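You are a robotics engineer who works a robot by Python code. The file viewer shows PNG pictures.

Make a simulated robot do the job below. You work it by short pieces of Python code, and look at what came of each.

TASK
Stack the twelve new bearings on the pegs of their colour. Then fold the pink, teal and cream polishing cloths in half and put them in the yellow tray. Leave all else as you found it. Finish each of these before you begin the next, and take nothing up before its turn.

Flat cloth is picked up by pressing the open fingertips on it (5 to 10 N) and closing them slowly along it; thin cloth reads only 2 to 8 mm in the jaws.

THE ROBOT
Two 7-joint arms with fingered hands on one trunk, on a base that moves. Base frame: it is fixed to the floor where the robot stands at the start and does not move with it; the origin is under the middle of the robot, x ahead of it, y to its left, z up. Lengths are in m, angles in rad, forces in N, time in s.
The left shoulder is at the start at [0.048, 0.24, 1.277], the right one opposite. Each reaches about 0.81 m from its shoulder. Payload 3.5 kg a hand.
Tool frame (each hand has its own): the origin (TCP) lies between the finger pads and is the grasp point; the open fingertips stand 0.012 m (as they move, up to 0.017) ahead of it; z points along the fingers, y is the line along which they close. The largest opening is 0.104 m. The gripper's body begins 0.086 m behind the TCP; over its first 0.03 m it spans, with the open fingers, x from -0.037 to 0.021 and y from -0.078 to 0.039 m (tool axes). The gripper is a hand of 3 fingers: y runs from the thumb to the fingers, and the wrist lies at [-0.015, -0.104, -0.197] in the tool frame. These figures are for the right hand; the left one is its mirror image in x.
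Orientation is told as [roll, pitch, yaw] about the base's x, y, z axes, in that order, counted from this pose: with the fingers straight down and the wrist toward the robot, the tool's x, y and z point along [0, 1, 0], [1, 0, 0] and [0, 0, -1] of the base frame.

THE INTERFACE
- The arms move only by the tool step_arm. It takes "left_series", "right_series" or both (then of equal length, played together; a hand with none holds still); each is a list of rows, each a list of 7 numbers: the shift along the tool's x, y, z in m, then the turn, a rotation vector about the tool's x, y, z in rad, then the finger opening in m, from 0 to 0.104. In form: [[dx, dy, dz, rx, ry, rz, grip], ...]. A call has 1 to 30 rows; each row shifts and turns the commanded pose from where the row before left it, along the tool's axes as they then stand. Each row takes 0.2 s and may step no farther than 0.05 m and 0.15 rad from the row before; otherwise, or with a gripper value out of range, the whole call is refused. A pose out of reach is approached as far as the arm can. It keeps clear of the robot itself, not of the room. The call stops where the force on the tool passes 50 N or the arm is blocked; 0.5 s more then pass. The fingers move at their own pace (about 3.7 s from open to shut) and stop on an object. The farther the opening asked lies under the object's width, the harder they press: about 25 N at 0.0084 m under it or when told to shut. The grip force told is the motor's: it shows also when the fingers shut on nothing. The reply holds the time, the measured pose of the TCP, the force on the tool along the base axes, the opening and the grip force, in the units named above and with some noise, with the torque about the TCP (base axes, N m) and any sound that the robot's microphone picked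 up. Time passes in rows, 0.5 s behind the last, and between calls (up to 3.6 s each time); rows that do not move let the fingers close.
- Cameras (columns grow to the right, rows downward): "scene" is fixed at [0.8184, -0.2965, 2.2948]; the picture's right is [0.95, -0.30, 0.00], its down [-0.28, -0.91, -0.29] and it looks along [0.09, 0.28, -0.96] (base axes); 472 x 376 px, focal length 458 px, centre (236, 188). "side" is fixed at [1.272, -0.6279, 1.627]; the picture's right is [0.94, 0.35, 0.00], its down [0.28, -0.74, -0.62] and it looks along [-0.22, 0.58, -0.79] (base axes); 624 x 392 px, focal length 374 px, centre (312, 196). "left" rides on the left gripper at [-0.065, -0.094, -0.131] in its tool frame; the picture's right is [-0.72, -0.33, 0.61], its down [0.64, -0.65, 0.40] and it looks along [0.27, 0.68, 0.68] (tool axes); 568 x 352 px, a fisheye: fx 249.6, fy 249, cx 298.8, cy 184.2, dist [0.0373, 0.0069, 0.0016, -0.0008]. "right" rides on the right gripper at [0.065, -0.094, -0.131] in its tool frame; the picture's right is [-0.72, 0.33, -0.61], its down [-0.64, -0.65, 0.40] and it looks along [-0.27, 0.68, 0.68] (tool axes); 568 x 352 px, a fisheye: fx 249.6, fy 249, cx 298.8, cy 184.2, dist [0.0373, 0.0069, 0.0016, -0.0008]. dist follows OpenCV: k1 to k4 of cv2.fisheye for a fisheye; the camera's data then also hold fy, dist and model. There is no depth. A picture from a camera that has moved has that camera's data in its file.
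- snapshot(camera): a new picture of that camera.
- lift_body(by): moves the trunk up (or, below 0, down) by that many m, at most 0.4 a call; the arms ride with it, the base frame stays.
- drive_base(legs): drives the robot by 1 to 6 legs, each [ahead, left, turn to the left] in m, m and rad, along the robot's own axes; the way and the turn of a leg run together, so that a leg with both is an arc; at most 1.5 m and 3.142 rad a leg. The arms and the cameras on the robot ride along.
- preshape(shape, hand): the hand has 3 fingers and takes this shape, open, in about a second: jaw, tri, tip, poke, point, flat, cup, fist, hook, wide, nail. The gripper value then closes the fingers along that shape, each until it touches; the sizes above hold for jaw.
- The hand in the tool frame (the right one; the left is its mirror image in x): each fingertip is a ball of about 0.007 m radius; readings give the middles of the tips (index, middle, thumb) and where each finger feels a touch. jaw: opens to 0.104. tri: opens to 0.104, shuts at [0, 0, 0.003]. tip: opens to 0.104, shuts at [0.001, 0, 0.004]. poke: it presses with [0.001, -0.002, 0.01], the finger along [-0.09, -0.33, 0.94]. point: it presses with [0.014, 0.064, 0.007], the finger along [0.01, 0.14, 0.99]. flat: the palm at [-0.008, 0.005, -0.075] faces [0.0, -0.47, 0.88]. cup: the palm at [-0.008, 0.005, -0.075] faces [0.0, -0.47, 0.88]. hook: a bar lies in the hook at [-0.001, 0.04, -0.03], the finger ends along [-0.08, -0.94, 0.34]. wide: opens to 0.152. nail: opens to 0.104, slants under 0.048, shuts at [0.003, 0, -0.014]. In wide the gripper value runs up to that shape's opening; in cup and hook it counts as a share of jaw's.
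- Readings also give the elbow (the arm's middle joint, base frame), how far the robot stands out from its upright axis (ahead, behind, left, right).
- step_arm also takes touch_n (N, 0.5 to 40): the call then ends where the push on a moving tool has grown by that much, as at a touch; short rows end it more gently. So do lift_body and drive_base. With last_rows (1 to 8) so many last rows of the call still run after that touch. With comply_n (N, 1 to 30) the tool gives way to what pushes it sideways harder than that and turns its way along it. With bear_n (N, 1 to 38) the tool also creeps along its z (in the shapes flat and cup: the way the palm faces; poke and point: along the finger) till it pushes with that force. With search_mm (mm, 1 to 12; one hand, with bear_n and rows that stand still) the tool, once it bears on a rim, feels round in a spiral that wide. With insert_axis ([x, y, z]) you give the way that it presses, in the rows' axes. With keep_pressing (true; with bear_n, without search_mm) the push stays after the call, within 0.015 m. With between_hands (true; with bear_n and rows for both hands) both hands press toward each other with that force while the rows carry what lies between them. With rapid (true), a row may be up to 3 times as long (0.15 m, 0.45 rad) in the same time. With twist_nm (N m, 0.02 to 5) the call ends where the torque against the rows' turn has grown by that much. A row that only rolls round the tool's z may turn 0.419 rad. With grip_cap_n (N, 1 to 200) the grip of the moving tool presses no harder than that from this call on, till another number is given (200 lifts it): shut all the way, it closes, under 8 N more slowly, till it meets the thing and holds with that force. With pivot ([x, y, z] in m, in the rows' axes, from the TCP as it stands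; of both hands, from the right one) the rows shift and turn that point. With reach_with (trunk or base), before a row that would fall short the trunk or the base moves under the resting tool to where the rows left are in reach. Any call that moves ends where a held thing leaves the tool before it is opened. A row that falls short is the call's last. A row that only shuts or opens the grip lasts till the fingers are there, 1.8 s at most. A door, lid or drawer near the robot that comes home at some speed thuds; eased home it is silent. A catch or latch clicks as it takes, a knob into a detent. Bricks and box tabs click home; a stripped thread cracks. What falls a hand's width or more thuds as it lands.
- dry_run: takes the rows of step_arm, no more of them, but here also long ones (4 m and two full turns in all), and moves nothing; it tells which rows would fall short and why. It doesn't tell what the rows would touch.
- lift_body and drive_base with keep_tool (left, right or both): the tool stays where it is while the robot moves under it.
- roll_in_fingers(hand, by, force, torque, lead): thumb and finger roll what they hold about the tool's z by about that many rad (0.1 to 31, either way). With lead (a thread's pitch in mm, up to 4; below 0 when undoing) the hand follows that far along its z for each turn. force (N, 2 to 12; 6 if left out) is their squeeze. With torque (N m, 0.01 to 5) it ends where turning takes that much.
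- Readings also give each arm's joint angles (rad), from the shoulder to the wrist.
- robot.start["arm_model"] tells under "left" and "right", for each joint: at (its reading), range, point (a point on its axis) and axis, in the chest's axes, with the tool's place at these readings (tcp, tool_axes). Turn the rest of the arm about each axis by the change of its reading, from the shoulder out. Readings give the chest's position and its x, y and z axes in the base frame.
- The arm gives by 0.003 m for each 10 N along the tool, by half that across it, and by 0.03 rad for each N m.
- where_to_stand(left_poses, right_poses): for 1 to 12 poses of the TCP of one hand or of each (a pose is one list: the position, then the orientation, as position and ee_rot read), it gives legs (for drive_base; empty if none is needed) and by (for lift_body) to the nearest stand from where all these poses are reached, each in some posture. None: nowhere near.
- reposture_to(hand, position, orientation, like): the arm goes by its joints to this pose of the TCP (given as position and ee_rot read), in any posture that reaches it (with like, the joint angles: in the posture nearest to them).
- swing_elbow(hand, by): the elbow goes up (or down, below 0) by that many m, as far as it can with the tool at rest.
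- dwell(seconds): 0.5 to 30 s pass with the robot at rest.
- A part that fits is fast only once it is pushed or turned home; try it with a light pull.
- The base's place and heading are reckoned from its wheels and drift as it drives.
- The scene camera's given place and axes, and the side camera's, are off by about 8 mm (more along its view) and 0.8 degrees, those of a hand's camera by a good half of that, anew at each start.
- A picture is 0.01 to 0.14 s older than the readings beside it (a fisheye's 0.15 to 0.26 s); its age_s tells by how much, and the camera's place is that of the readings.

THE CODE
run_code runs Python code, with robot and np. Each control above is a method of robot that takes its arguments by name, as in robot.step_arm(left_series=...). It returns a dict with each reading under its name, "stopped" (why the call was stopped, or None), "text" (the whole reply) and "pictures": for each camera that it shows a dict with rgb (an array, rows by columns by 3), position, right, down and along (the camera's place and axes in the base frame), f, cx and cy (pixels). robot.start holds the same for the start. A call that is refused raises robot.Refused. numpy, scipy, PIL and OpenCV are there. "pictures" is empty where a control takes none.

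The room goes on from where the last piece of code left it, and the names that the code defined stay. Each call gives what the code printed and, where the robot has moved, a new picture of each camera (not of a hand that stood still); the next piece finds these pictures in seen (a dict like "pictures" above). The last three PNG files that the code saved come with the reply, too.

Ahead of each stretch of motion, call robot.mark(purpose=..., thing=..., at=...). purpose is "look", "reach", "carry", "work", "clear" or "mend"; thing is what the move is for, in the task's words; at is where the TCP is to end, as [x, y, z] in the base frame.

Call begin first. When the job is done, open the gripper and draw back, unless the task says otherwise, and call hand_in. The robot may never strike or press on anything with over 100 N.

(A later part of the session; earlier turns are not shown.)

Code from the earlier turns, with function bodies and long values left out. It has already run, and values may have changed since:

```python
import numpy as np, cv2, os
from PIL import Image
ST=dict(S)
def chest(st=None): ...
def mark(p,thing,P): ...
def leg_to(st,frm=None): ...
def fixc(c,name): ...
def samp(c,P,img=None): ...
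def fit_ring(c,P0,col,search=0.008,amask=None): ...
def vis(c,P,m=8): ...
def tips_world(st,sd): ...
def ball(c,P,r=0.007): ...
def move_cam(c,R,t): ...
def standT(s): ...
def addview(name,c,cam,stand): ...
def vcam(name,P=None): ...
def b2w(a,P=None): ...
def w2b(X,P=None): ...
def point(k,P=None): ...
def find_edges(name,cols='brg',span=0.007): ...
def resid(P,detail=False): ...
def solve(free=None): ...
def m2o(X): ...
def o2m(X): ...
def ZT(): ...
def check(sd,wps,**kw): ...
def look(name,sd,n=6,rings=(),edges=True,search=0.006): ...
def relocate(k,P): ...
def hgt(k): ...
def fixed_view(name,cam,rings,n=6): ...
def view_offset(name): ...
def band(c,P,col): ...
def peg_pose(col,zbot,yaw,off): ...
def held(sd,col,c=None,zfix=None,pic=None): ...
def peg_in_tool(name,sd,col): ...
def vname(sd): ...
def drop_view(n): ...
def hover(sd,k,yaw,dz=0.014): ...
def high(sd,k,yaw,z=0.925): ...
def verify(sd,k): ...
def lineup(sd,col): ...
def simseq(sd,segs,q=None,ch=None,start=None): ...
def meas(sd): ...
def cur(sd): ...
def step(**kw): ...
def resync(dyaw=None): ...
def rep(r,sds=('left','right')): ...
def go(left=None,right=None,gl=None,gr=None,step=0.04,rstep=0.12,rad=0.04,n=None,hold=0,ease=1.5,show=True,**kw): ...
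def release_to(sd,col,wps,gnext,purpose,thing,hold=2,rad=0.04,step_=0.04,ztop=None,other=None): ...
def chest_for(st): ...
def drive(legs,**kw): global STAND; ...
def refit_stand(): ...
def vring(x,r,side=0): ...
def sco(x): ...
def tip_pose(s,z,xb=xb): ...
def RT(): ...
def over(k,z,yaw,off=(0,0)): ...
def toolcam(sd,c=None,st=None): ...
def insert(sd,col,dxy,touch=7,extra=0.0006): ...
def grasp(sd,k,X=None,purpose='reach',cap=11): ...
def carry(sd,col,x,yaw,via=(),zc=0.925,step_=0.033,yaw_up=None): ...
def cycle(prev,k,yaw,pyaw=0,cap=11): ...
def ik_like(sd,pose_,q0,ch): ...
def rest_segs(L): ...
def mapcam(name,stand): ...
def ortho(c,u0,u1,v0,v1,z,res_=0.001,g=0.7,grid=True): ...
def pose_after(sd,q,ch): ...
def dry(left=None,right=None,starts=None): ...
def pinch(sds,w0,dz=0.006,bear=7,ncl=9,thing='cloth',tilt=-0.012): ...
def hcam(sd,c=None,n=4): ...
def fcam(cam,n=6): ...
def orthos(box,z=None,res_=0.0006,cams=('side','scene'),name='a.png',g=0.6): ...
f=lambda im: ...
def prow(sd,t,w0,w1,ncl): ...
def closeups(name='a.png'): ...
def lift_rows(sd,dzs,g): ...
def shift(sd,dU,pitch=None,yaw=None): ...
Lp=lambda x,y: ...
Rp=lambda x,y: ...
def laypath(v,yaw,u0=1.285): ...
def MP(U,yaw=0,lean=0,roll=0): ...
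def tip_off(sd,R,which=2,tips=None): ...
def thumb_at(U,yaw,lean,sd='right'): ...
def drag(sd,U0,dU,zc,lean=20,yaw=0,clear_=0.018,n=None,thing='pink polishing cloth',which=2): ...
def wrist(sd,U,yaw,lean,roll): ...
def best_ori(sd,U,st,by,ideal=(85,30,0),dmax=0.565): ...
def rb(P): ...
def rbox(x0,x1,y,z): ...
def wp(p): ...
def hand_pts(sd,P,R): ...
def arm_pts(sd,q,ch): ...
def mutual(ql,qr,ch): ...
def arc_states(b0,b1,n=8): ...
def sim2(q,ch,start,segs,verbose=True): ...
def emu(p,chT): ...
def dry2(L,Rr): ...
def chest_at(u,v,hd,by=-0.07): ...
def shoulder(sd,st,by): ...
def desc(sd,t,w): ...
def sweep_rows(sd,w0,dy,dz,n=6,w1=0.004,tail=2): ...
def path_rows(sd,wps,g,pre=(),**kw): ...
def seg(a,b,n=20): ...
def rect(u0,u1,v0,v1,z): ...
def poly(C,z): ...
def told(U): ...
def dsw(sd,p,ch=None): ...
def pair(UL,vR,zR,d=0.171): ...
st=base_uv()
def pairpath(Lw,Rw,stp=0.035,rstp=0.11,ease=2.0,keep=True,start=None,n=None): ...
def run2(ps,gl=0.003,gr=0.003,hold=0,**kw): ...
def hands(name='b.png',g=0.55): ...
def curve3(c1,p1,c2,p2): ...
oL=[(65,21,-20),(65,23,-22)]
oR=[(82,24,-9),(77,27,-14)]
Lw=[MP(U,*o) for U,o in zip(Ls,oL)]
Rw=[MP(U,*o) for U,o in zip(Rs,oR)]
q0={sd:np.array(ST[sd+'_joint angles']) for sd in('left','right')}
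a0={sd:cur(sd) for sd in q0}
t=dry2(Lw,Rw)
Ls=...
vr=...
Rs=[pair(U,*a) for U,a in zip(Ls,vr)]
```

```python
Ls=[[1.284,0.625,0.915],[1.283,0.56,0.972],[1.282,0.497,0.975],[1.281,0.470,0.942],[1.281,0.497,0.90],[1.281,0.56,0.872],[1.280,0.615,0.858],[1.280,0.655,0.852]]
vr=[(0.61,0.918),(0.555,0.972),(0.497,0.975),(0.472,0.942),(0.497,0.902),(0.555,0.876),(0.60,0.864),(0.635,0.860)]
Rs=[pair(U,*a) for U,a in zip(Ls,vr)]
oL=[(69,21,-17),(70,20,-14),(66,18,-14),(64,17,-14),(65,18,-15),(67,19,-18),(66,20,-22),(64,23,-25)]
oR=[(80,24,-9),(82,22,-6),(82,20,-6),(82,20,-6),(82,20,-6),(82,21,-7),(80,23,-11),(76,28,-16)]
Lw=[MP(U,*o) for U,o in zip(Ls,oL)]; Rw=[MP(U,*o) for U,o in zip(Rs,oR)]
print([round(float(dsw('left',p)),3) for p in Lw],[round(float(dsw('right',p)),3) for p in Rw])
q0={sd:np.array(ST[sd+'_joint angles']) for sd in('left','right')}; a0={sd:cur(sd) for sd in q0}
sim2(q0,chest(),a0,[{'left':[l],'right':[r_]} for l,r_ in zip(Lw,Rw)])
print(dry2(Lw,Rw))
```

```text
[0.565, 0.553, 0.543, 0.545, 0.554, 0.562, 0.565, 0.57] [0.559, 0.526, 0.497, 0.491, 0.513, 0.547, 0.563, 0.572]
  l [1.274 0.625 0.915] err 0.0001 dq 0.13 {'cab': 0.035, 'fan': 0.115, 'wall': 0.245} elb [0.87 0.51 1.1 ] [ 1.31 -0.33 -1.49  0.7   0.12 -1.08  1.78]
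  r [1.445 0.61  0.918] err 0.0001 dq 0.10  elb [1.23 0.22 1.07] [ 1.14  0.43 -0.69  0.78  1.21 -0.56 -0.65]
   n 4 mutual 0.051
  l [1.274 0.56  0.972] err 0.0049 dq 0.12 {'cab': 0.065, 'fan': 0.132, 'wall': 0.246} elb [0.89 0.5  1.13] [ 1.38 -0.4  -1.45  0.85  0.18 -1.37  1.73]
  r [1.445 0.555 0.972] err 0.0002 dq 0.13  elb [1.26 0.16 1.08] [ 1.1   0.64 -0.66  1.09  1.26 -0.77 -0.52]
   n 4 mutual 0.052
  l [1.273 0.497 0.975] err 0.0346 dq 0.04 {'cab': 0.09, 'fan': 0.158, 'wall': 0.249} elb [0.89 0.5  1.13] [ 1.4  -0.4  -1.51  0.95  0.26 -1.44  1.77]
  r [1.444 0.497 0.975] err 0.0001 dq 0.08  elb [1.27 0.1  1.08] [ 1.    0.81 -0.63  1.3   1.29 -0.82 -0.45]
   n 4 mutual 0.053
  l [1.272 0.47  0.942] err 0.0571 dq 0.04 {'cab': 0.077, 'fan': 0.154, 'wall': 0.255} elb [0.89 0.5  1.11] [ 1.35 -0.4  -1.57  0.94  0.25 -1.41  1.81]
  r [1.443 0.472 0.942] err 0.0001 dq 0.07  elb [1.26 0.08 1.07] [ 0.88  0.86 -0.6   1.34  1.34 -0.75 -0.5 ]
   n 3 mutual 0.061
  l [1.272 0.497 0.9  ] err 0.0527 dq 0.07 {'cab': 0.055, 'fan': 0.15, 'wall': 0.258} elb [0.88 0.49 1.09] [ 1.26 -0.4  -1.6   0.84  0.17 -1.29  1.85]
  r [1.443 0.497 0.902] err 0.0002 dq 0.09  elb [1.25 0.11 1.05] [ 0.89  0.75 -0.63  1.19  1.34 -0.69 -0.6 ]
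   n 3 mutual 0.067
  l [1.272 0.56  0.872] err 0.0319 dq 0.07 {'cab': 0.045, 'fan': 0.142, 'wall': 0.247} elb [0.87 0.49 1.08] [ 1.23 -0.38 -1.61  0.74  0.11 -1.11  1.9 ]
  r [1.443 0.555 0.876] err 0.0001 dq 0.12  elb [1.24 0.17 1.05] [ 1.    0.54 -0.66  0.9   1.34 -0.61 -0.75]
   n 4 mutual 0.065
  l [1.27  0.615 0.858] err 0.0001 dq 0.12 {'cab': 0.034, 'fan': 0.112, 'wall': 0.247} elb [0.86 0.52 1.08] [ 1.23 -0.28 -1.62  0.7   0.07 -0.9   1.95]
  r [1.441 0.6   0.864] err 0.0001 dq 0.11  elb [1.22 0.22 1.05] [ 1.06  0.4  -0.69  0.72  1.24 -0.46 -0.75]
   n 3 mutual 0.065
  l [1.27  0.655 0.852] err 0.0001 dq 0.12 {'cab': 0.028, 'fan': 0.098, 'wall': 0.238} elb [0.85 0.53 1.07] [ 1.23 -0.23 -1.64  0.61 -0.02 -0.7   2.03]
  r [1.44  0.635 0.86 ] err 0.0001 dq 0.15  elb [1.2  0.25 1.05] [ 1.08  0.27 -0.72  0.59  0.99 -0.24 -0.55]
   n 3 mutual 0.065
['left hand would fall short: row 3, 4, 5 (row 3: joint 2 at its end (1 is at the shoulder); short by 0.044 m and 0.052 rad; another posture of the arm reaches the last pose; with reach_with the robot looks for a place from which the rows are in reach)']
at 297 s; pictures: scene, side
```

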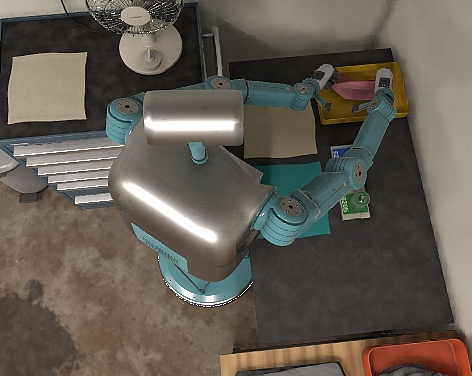

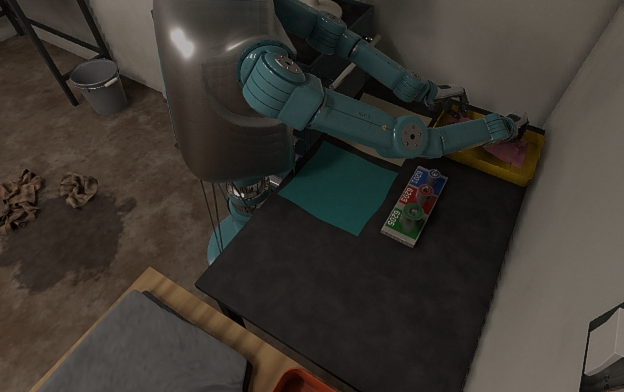

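```python
Ls=[[1.282,0.625,0.915],[1.274,0.56,0.972],[1.266,0.500,0.975],[1.264,0.478,0.942],[1.268,0.500,0.90],[1.277,0.56,0.872],[1.280,0.615,0.858],[1.280,0.655,0.852]]
vr=[(0.61,0.918),(0.55,0.972),(0.492,0.975),(0.470,0.942),(0.495,0.902),(0.552,0.876),(0.60,0.864),(0.635,0.860)]
Rs=[pair(U,*a) for U,a in zip(Ls,vr)]
oL=[(68,20,-18),(64,16,-17),(57,10,-18),(54,8,-18),(57,10,-19),(64,16,-20),(66,20,-22),(64,23,-25)]
oR=[(80,23,-9),(80,19,-8),(78,15,-8),(77,14,-8),(78,15,-8),(81,19,-8),(80,23,-11),(76,28,-16)]
Lw=[MP(U,*o) for U,o in zip(Ls,oL)]; Rw=[MP(U,*o) for U,o in zip(Rs,oR)]
print([round(float(dsw('left',p)),3) for p in Lw],[round(float(dsw('right',p)),3) for p in Rw])
sim2(q0,chest(),a0,[{'left':[l],'right':[r_]} for l,r_ in zip(Lw,Rw)])
print(dry2(Lw,Rw))
```

```text
[0.56, 0.528, 0.51, 0.512, 0.525, 0.55, 0.565, 0.57] [0.558, 0.512, 0.475, 0.467, 0.494, 0.54, 0.563, 0.572]
  l [1.272 0.625 0.915] err 0.0001 dq 0.12 {'cab': 0.035, 'fan': 0.111, 'wall': 0.245} elb [0.87 0.52 1.1 ] [ 1.31 -0.29 -1.48  0.77  0.13 -1.07  1.77]
  r [1.443 0.61  0.918] err 0.0002 dq 0.11  elb [1.23 0.22 1.07] [ 1.14  0.43 -0.7   0.78  1.19 -0.58 -0.62]
   n 4 mutual 0.056
  l [1.265 0.56  0.972] err 0.0002 dq 0.13 {'cab': 0.06, 'fan': 0.111, 'wall': 0.248} elb [0.87 0.54 1.12] [ 1.37 -0.25 -1.42  1.07  0.25 -1.32  1.68]
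  r [1.435 0.55  0.972] err 0.0001 dq 0.17  elb [1.26 0.15 1.08] [ 1.1   0.67 -0.71  1.2   1.1  -0.81 -0.32]
   n 4 mutual 0.057
  l [1.257 0.5   0.975] err 0.0001 dq 0.06 {'cab': 0.072, 'fan': 0.112, 'wall': 0.251} elb [0.86 0.54 1.11] [ 1.36 -0.25 -1.38  1.21  0.35 -1.36  1.62]
  r [1.428 0.492 0.975] err 0.0001 dq 0.09  elb [1.27 0.1  1.08] [ 1.01  0.84 -0.68  1.44  1.07 -0.9  -0.16]
   n 4 mutual 0.064
  l [1.255 0.478 0.942] err 0.0001 dq 0.03 {'cab': 0.056, 'fan': 0.11, 'wall': 0.252} elb [0.86 0.53 1.1 ] [ 1.3  -0.26 -1.42  1.19  0.35 -1.3   1.62]
  r [1.426 0.47  0.942] err 0.0001 dq 0.06  elb [1.26 0.08 1.08] [ 0.91  0.88 -0.68  1.48  1.05 -0.84 -0.14]
   n 3 mutual 0.072
  l [1.259 0.5   0.9  ] err 0.0000 dq 0.06 {'cab': 0.037, 'fan': 0.106, 'wall': 0.251} elb [0.86 0.53 1.08] [ 1.23 -0.26 -1.47  1.09  0.25 -1.2   1.7 ]
  r [1.43  0.495 0.902] err 0.0002 dq 0.10  elb [1.25 0.1  1.06] [ 0.91  0.78 -0.71  1.32  1.06 -0.74 -0.25]
   n 3 mutual 0.074
  l [1.268 0.56  0.872] err 0.0002 dq 0.09 {'cab': 0.03, 'fan': 0.106, 'wall': 0.249} elb [0.86 0.51 1.07] [ 1.2  -0.29 -1.51  0.87  0.1  -1.07  1.82]
  r [1.438 0.552 0.876] err 0.0002 dq 0.14  elb [1.24 0.16 1.05] [ 1.01  0.58 -0.73  0.97  1.23 -0.61 -0.59]
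   n 4 mutual 0.071
  l [1.27  0.615 0.858] err 0.0001 dq 0.10 {'cab': 0.028, 'fan': 0.111, 'wall': 0.248} elb [0.86 0.52 1.07] [ 1.2  -0.28 -1.53  0.7   0.01 -0.9   1.9 ]
  r [1.441 0.6   0.864] err 0.0002 dq 0.15  elb [1.22 0.22 1.05] [ 1.07  0.4  -0.72  0.72  1.26 -0.45 -0.74]
   n 3 mutual 0.066
  l [1.27  0.655 0.852] err 0.0001 dq 0.12 {'cab': 0.023, 'fan': 0.098, 'wall': 0.238} elb [0.85 0.53 1.07] [ 1.2  -0.23 -1.55  0.61 -0.08 -0.7   1.99]
  r [1.44  0.635 0.86 ] err 0.0001 dq 0.16  elb [1.2  0.25 1.05] [ 1.09  0.28 -0.74  0.59  1.   -0.23 -0.53]
   n 3 mutual 0.065
['every row is in reach']
at 297 s; pictures: scene, side
```

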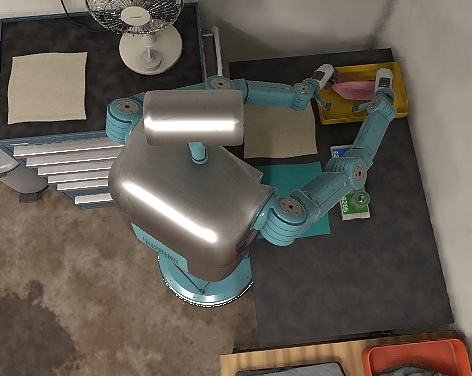

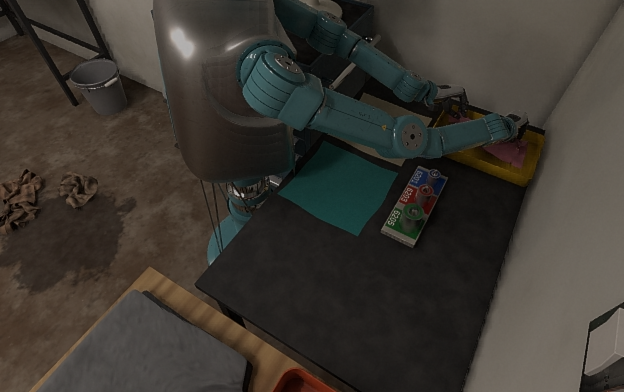

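```python
Ls=[[1.282,0.625,0.915],[1.274,0.56,0.974],[1.266,0.495,0.977],[1.264,0.464,0.942]]
vr=[(0.607,0.918),(0.538,0.974),(0.462,0.977),(0.428,0.940)]
Rs=[pair(U,*a) for U,a in zip(Ls,vr)]
oL=[(68,20,-18),(64,16,-17),(57,10,-17),(53,7,-17)]; oR=[(80,23,-9),(79,19,-8),(76,15,-8),(75,13,-8)]
Lw=[MP(U,*o) for U,o in zip(Ls,oL)]; Rw=[MP(U,*o) for U,o in zip(Rs,oR)]
sim2(q0,chest(),a0,[{'left':Lw,'right':Rw}])
t=dry2(Lw,Rw); print(t)
if 'every row' in t[0]:
    ps=pairpath(Lw,Rw,stp=0.028,ease=2); print(len(ps['left']))
    mark('mend','pink polishing cloth',(Lw[-1][0]+Rw[-1][0])/2)
    r=run2(ps,hold=1); hands()
```

```text
l [1.255 0.464 0.942] err 0.0001 dq 0.17 {'cab': 0.036, 'fan': 0.111, 'wall': 0.245} elb [0.87 0.52 1.1 ] [ 1.3  -0.29 -1.42  1.18  0.37 -1.32  1.6 ]
  r [1.422 0.428 0.94 ] err 0.0002 dq 0.18  elb [1.26 0.03 1.08] [ 0.81  1.01 -0.64  1.62  1.05 -0.83 -0.05]
   n 9 mutual 0.054
['every row is in reach']
12
t 300.6 stopped: None {}
  left uvz [1.2553 0.4635 0.9425] rpy [-17.   -6.8  52.9] F [0.7, -0.2, -0.6] w 0.0057 gf 7.9 elb [0.87 0.53 1.12] q [ 1.37 -0.28 -1.5   1.18  0.46 -1.28  1.67]
  right uvz [1.422  0.4291 0.9397] rpy [ -8.  -13.   75.1] F [0.4, -0.5, 0.7] w 0.0053 gf 7.6 elb [1.26 0.03 1.09] q [ 0.84  1.03 -0.69  1.61  1.06 -0.8  -0.04]
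at 301 s; pictures: scene, right, left, side, b.png
```

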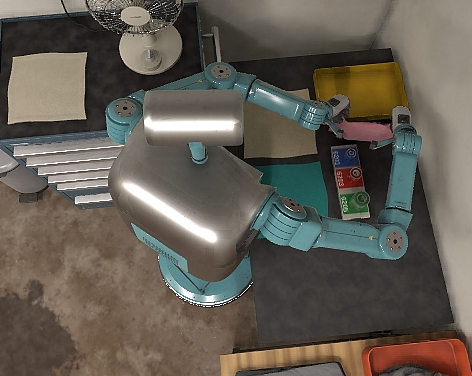

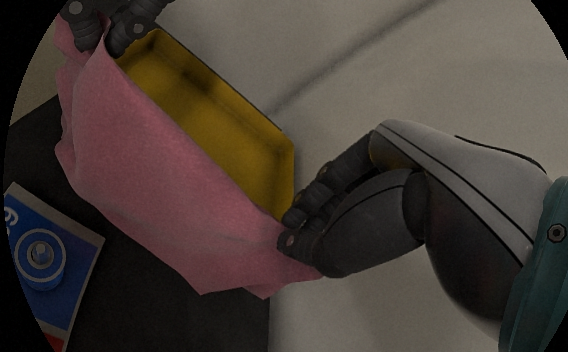

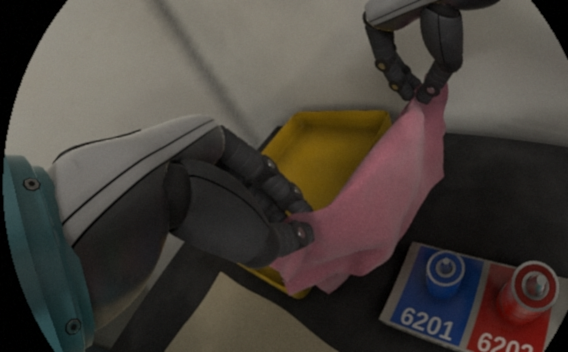

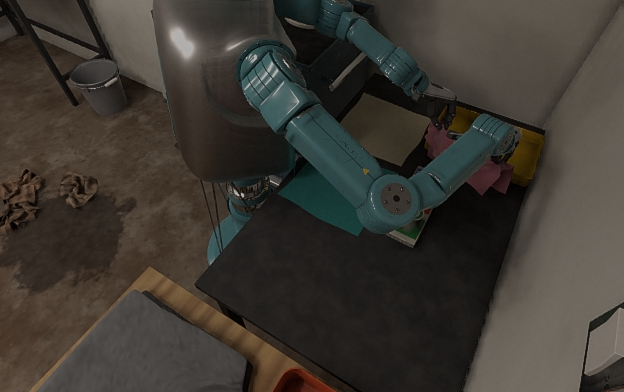

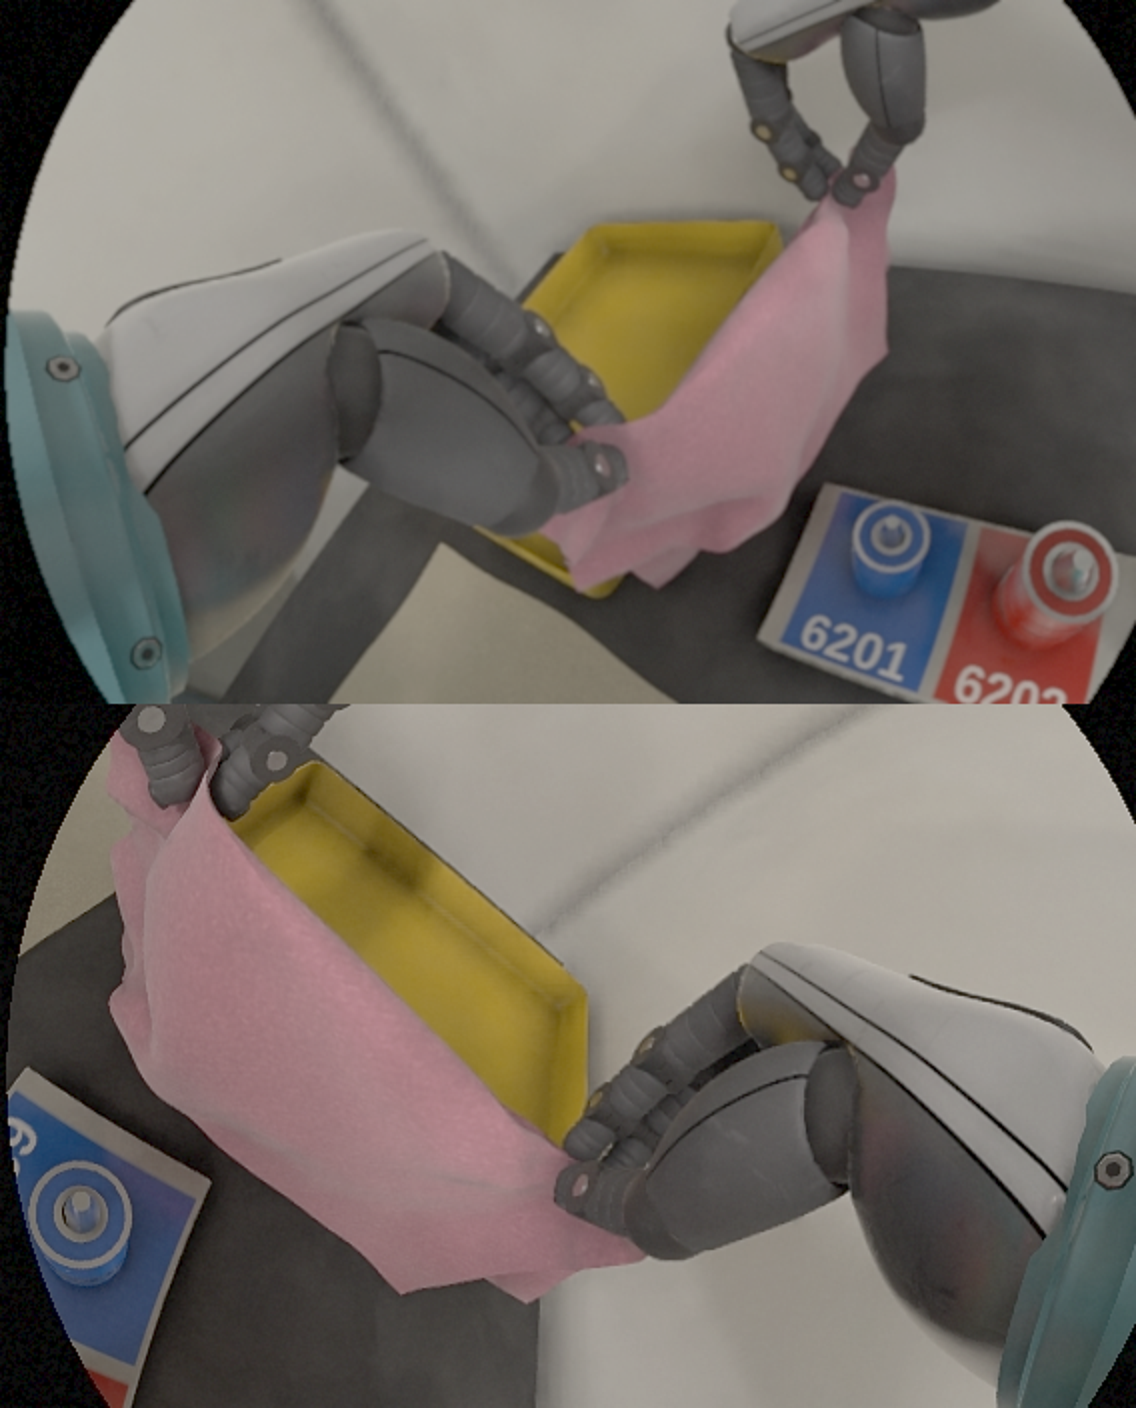

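```python
Ls=[[1.269,0.490,0.902],[1.279,0.555,0.873],[1.282,0.612,0.858],[1.282,0.650,0.850]]
vr=[(0.467,0.904),(0.538,0.878),(0.596,0.864),(0.632,0.858)]
Rs=[pair(U,*a) for U,a in zip(Ls,vr)]
oL=[(56,9,-19),(64,16,-19),(66,20,-21),(64,23,-25)]; oR=[(78,15,-7),(82,19,-6),(81,23,-10),(76,28,-16)]
Lw=[MP(U,*o) for U,o in zip(Ls,oL)]; Rw=[MP(U,*o) for U,o in zip(Rs,oR)]
print([round(float(dsw('left',p)),3) for p in Lw],[round(float(dsw('right',p)),3) for p in Rw])
q0={sd:np.array(ST[sd+'_joint angles']) for sd in('left','right')}; a0={sd:cur(sd) for sd in q0}
sim2(q0,chest(),a0,[{'left':Lw,'right':Rw}])
t=dry2(Lw,Rw); print(t)
if 'every row' in t[0] and max(dsw('left',p) for p in Lw)<0.578 and max(dsw('right',p) for p in Rw)<0.578:
    ps=pairpath(Lw,Rw,stp=0.02,ease=2); print(len(ps['left']))
    mark('carry','pink polishing cloth',(Lw[-1][0]+Rw[-1][0])/2)
    r=run2(ps,hold=1); hands()
    orthos((1.2,1.56,0.48,0.75),z=0.808,res_=0.0005,cams=('side','scene'),name='c.png')
```

```text
[0.525, 0.553, 0.568, 0.572] [0.481, 0.539, 0.566, 0.572]
  l [1.272 0.65  0.85 ] err 0.0002 dq 0.16 {'cab': 0.03, 'fan': 0.104, 'wall': 0.243} elb [0.85 0.52 1.07] [ 1.23 -0.25 -1.67  0.59 -0.01 -0.7   2.06]
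  r [1.442 0.632 0.858] err 0.0002 dq 0.23  elb [1.2  0.25 1.05] [ 1.1   0.29 -0.79  0.58  1.05 -0.22 -0.55]
   n 8 mutual 0.065
['every row is in reach']
14
t 304.5 stopped: None {}
  left uvz [1.272  0.6503 0.8494] rpy [-25.1 -23.1  64.2] F [0.1, -1.2, -0.8] w 0.0057 gf 7.6 elb [0.85 0.52 1.07] q [ 1.22 -0.25 -1.64  0.58 -0.04 -0.7   2.05]
  right uvz [1.4427 0.6317 0.8581] rpy [-16.  -27.7  75.7] F [1.0, -1.3, 1.1] w 0.0053 gf 7.0 elb [1.2  0.25 1.05] q [ 1.09  0.29 -0.74  0.59  1.   -0.24 -0.53]
at 305 s; pictures: scene, right, left, side, b.png, c.png
```

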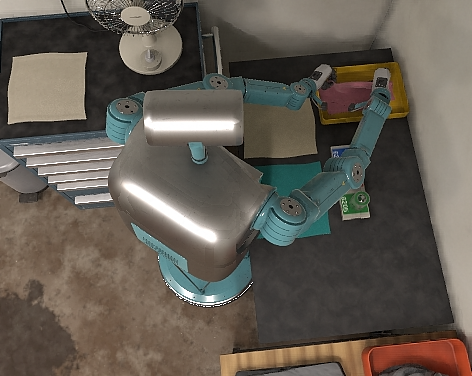

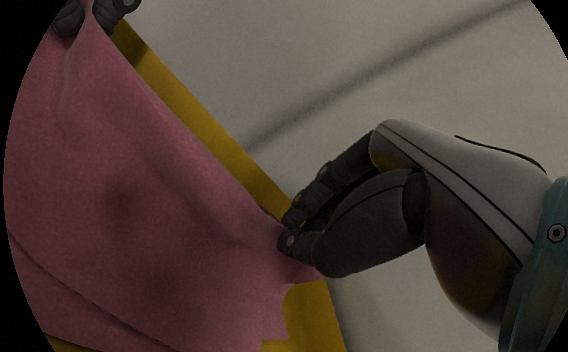

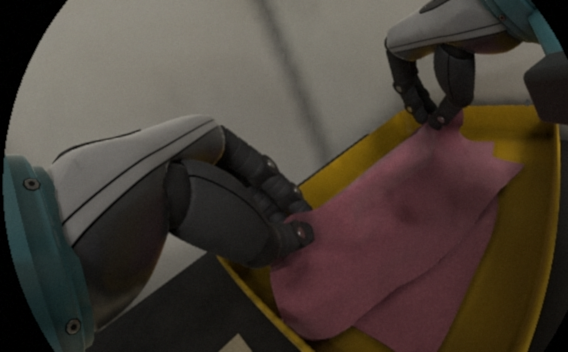

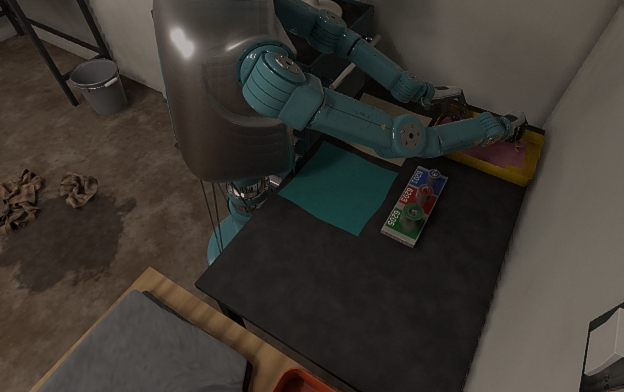

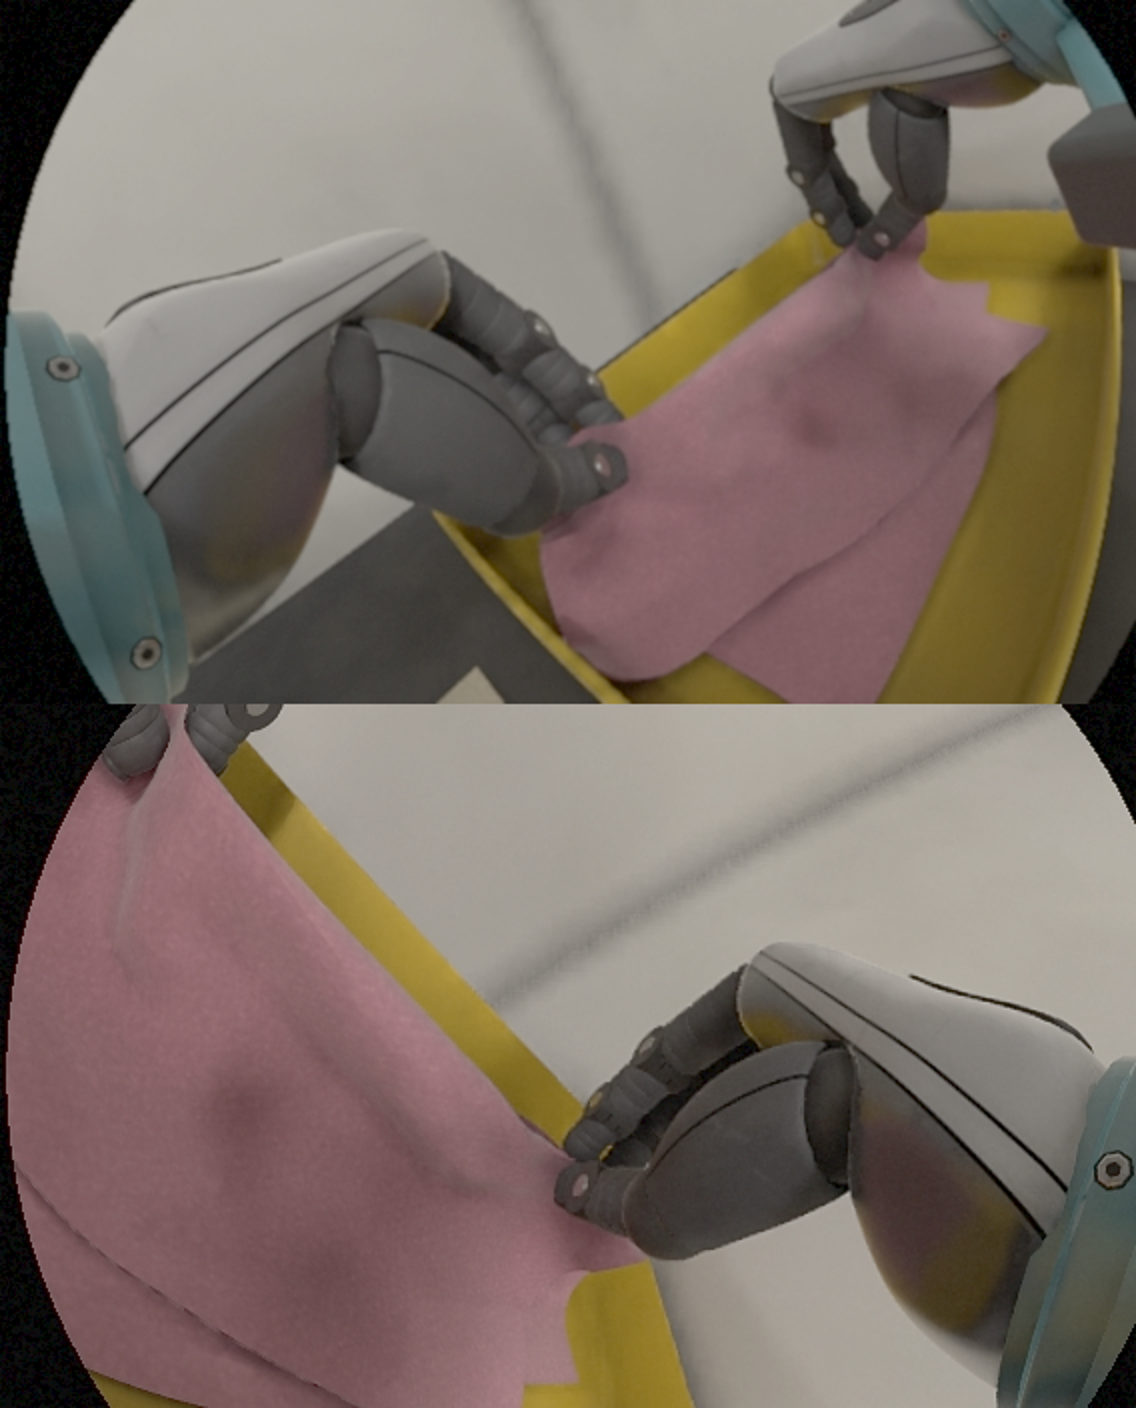

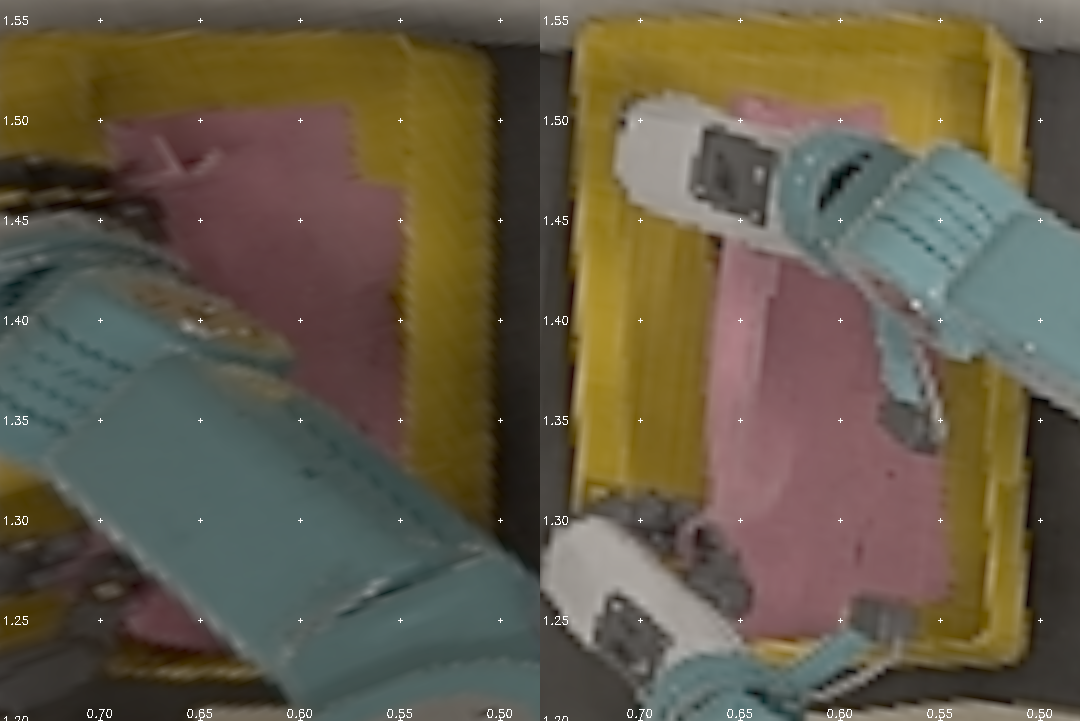

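```python
L1=[1.282,0.644,0.830]; R1=pair(L1,0.621,0.833)
print(R1,best_ori('left',told(L1),st,-0.07,ideal=(70,18,-15),dmax=0.576),best_ori('right',told(R1),st,-0.07,ideal=(82,18,-5),dmax=0.576))
Lw=[MP(L1,61,21,-28)]; Rw=[MP(R1,76,25,-18)]
print([round(float(dsw('left',p)),3) for p in Lw],[round(float(dsw('right',p)),3) for p in Rw])
q0={sd:np.array(ST[sd+'_joint angles']) for sd in('left','right')}; a0={sd:cur(sd) for sd in q0}
Lu=[MP([1.282,0.646,0.85],62,21,-27),MP([1.276,0.640,0.875],63,20,-22)]; Ru=[MP([1.451,0.625,0.853],76,25,-17),MP([1.446,0.615,0.878],78,23,-12)]
sim2(q0,chest(),a0,[{'left':Lw,'right':Rw},{'left':Lu,'right':Ru}])
t=dry2(Lw+Lu,Rw+Ru); print(t)
if 'every row' in t[0] and max(dsw('left',p) for p in Lw)<0.579 and max(dsw('right',p) for p in Rw)<0.579:
    mark('carry','pink polishing cloth',(Lw[-1][0]+Rw[-1][0])/2)
    r=run2(pairpath(Lw,Rw,stp=0.012,ease=1.5))
    if r['stopped'] is None:
        mark('clear','pink polishing cloth',(Lu[-1][0]+Ru[-1][0])/2)
        ps=pairpath(Lu,Ru,stp=0.015,ease=1.5,keep=False)
        ps={sd:[cur(sd)]*3+ps[sd] for sd in ps}
        r=run2(ps,gl=[0.012,0.018,0.022],gr=[0.012,0.018,0.022],hold=1); hands()
        orthos((1.2,1.56,0.48,0.75),z=0.808,res_=0.0005,cams=('side','scene'),name='c.png')
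```

```text
[np.float64(1.4514195974496458), 0.621, 0.833] (array([ 61.,  21., -29.]), 19, 0.576) (array([ 75.,  25., -17.]), 17, 0.576)
[0.575] [0.574]
  l [1.272 0.644 0.83 ] err 0.0002 dq 0.09 {'cab': 0.02, 'fan': 0.101, 'wall': 0.244} elb [0.85 0.52 1.06] [ 1.19 -0.24 -1.65  0.53 -0.07 -0.55  2.09]
  r [1.442 0.621 0.833] err 0.0001 dq 0.06  elb [1.2  0.25 1.05] [ 1.07  0.27 -0.75  0.54  0.93 -0.22 -0.51]
   n 3 mutual 0.067
  l [1.266 0.64  0.875] err 0.0000 dq 0.18 {'cab': 0.023, 'fan': 0.086, 'wall': 0.244} elb [0.85 0.55 1.09] [ 1.28 -0.18 -1.62  0.79  0.14 -0.85  1.89]
  r [1.436 0.615 0.878] err 0.0000 dq 0.14  elb [1.22 0.22 1.06] [ 1.09  0.38 -0.72  0.75  1.04 -0.45 -0.52]
   n 3 mutual 0.068
['every row is in reach']
t 305.8 stopped: None {}
  left uvz [1.2722 0.6435 0.8308] rpy [-27.8 -21.3  61.1] F [0.4, -0.8, -1.2] w 0.0057 gf 8.1 elb [0.85 0.52 1.06] q [ 1.18 -0.24 -1.64  0.54 -0.08 -0.56  2.09]
  right uvz [1.4416 0.6222 0.8332] rpy [-18.  -25.3  76. ] F [0.7, -1.2, 1.0] w 0.0053 gf 7.6 elb [1.19 0.25 1.05] q [ 1.07  0.26 -0.75  0.54  0.94 -0.21 -0.52]
t 308.8 stopped: None {}
  left uvz [1.2669 0.6399 0.8746] rpy [-22.  -20.1  63. ] F [0.4, -1.1, -1.1] w 0.0213 gf 0.0 elb [0.85 0.55 1.08] q [ 1.27 -0.19 -1.59  0.78  0.12 -0.85  1.87]
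  right uvz [1.4368 0.6149 0.8787] rpy [-12.3 -23.1  78. ] F [0.9, -1.2, 0.6] w 0.0201 gf 0.0 elb [1.22 0.22 1.06] q [ 1.08  0.38 -0.71  0.76  1.02 -0.46 -0.51]
at 309 s; pictures: scene, right, left, side, b.png, c.png
```

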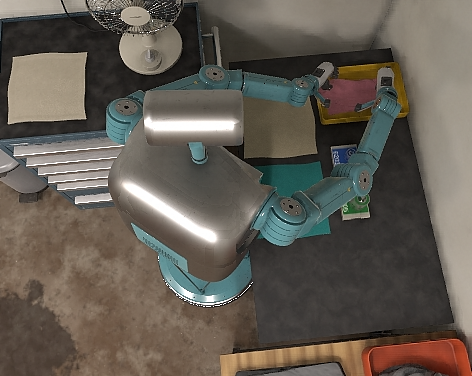

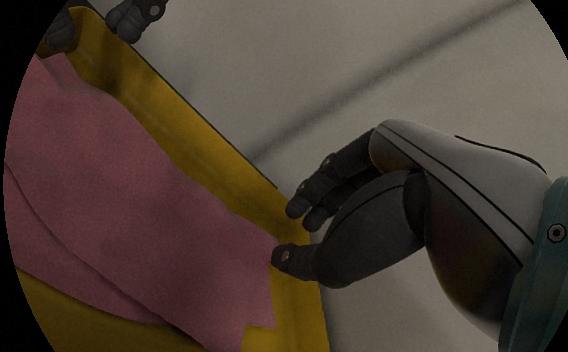

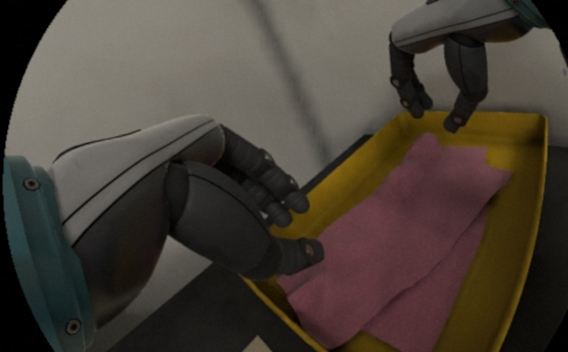

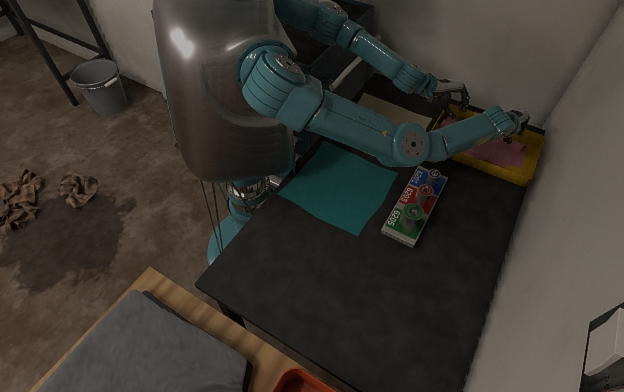

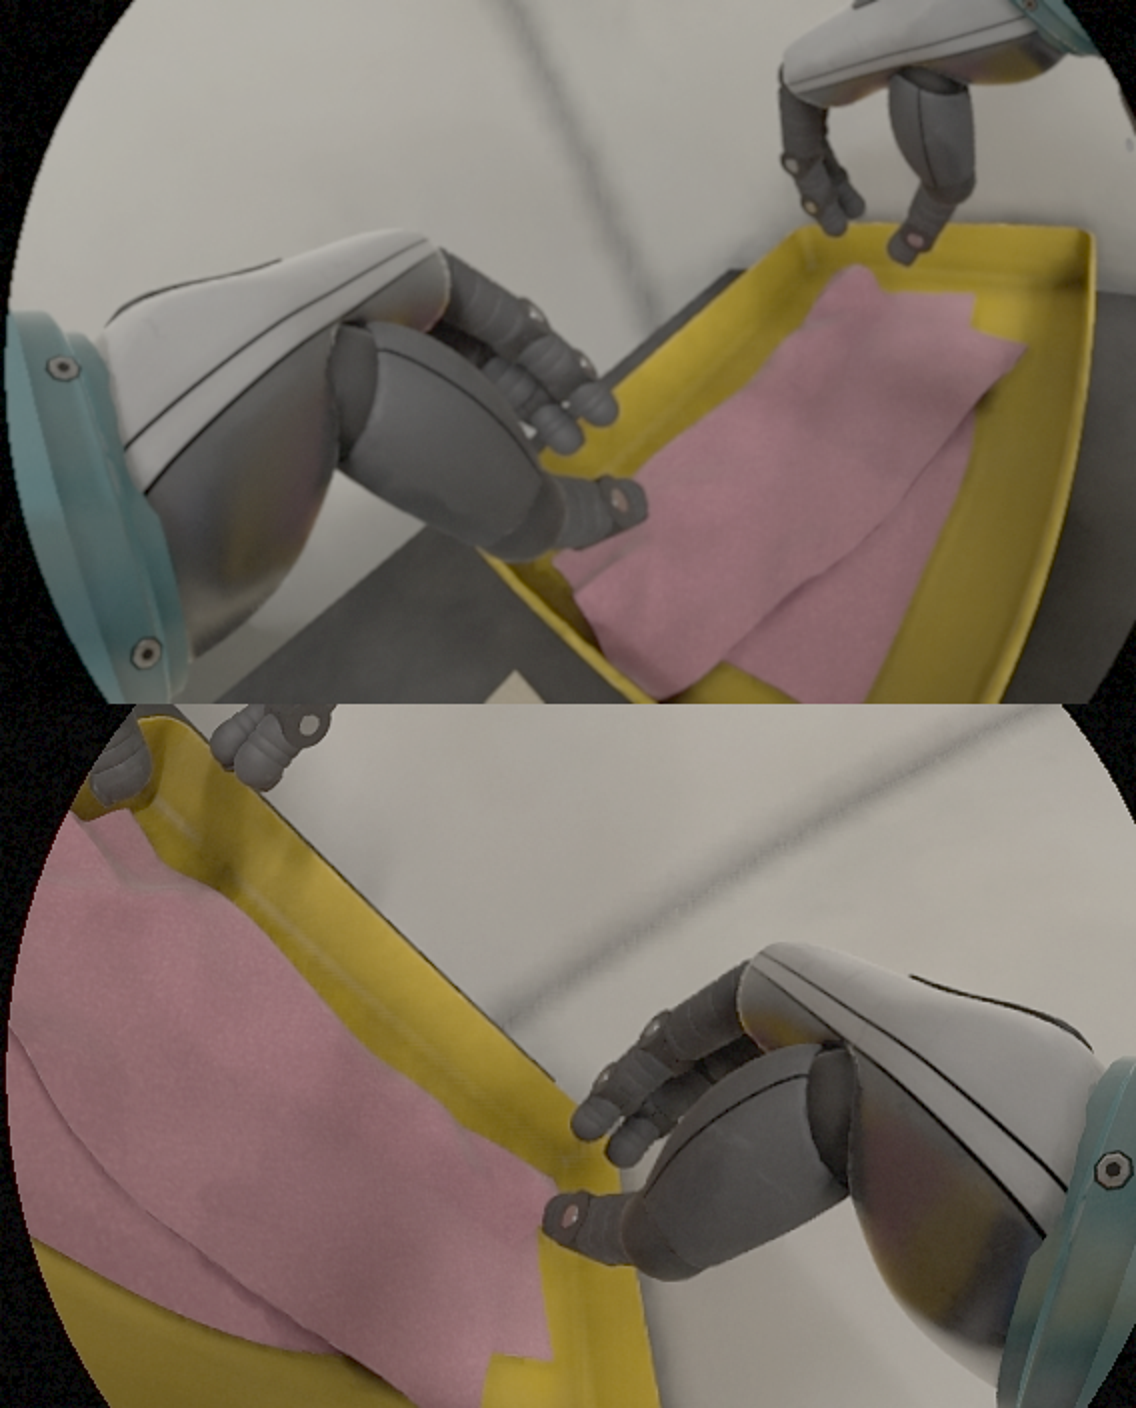

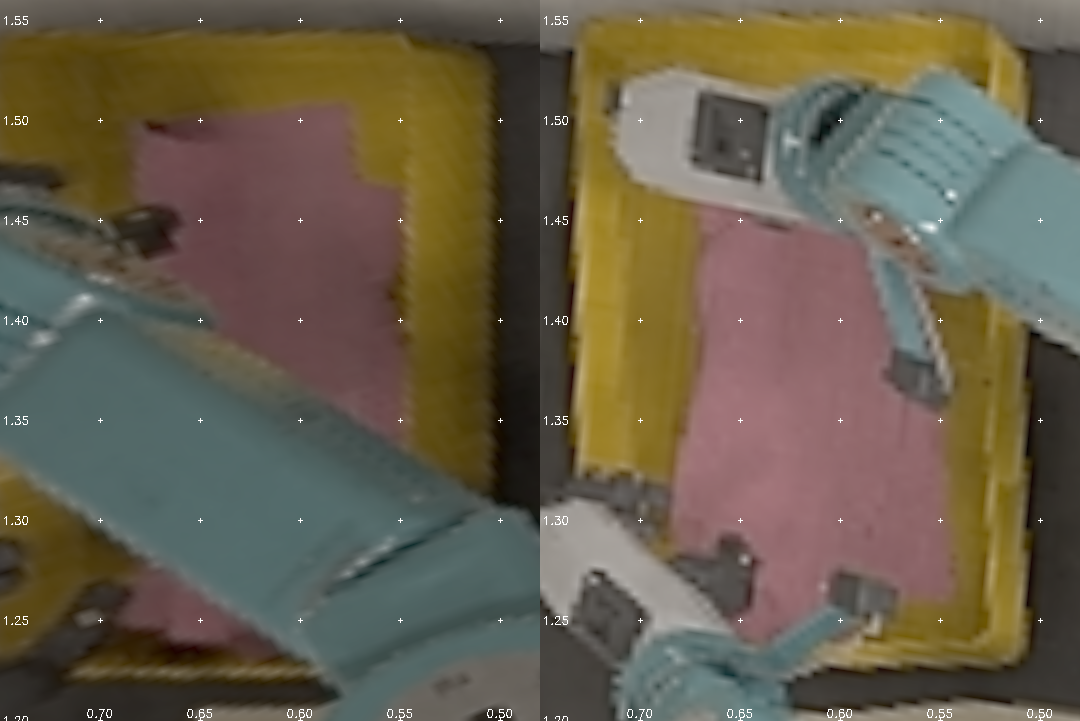

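```python
def tray4(name='a.png',z=0.809,cams=('left','right','side','scene'),g=0.55):
    ims=[ortho(fcam(k) if k in('side','scene') else hcam(k,n=8),1.21,1.55,0.50,0.73,z,0.0005,g) for k in cams]
    Image.fromarray(np.concatenate(ims,1)).save(name)
tray4()
```

```text
at 309 s; pictures: a.png
```

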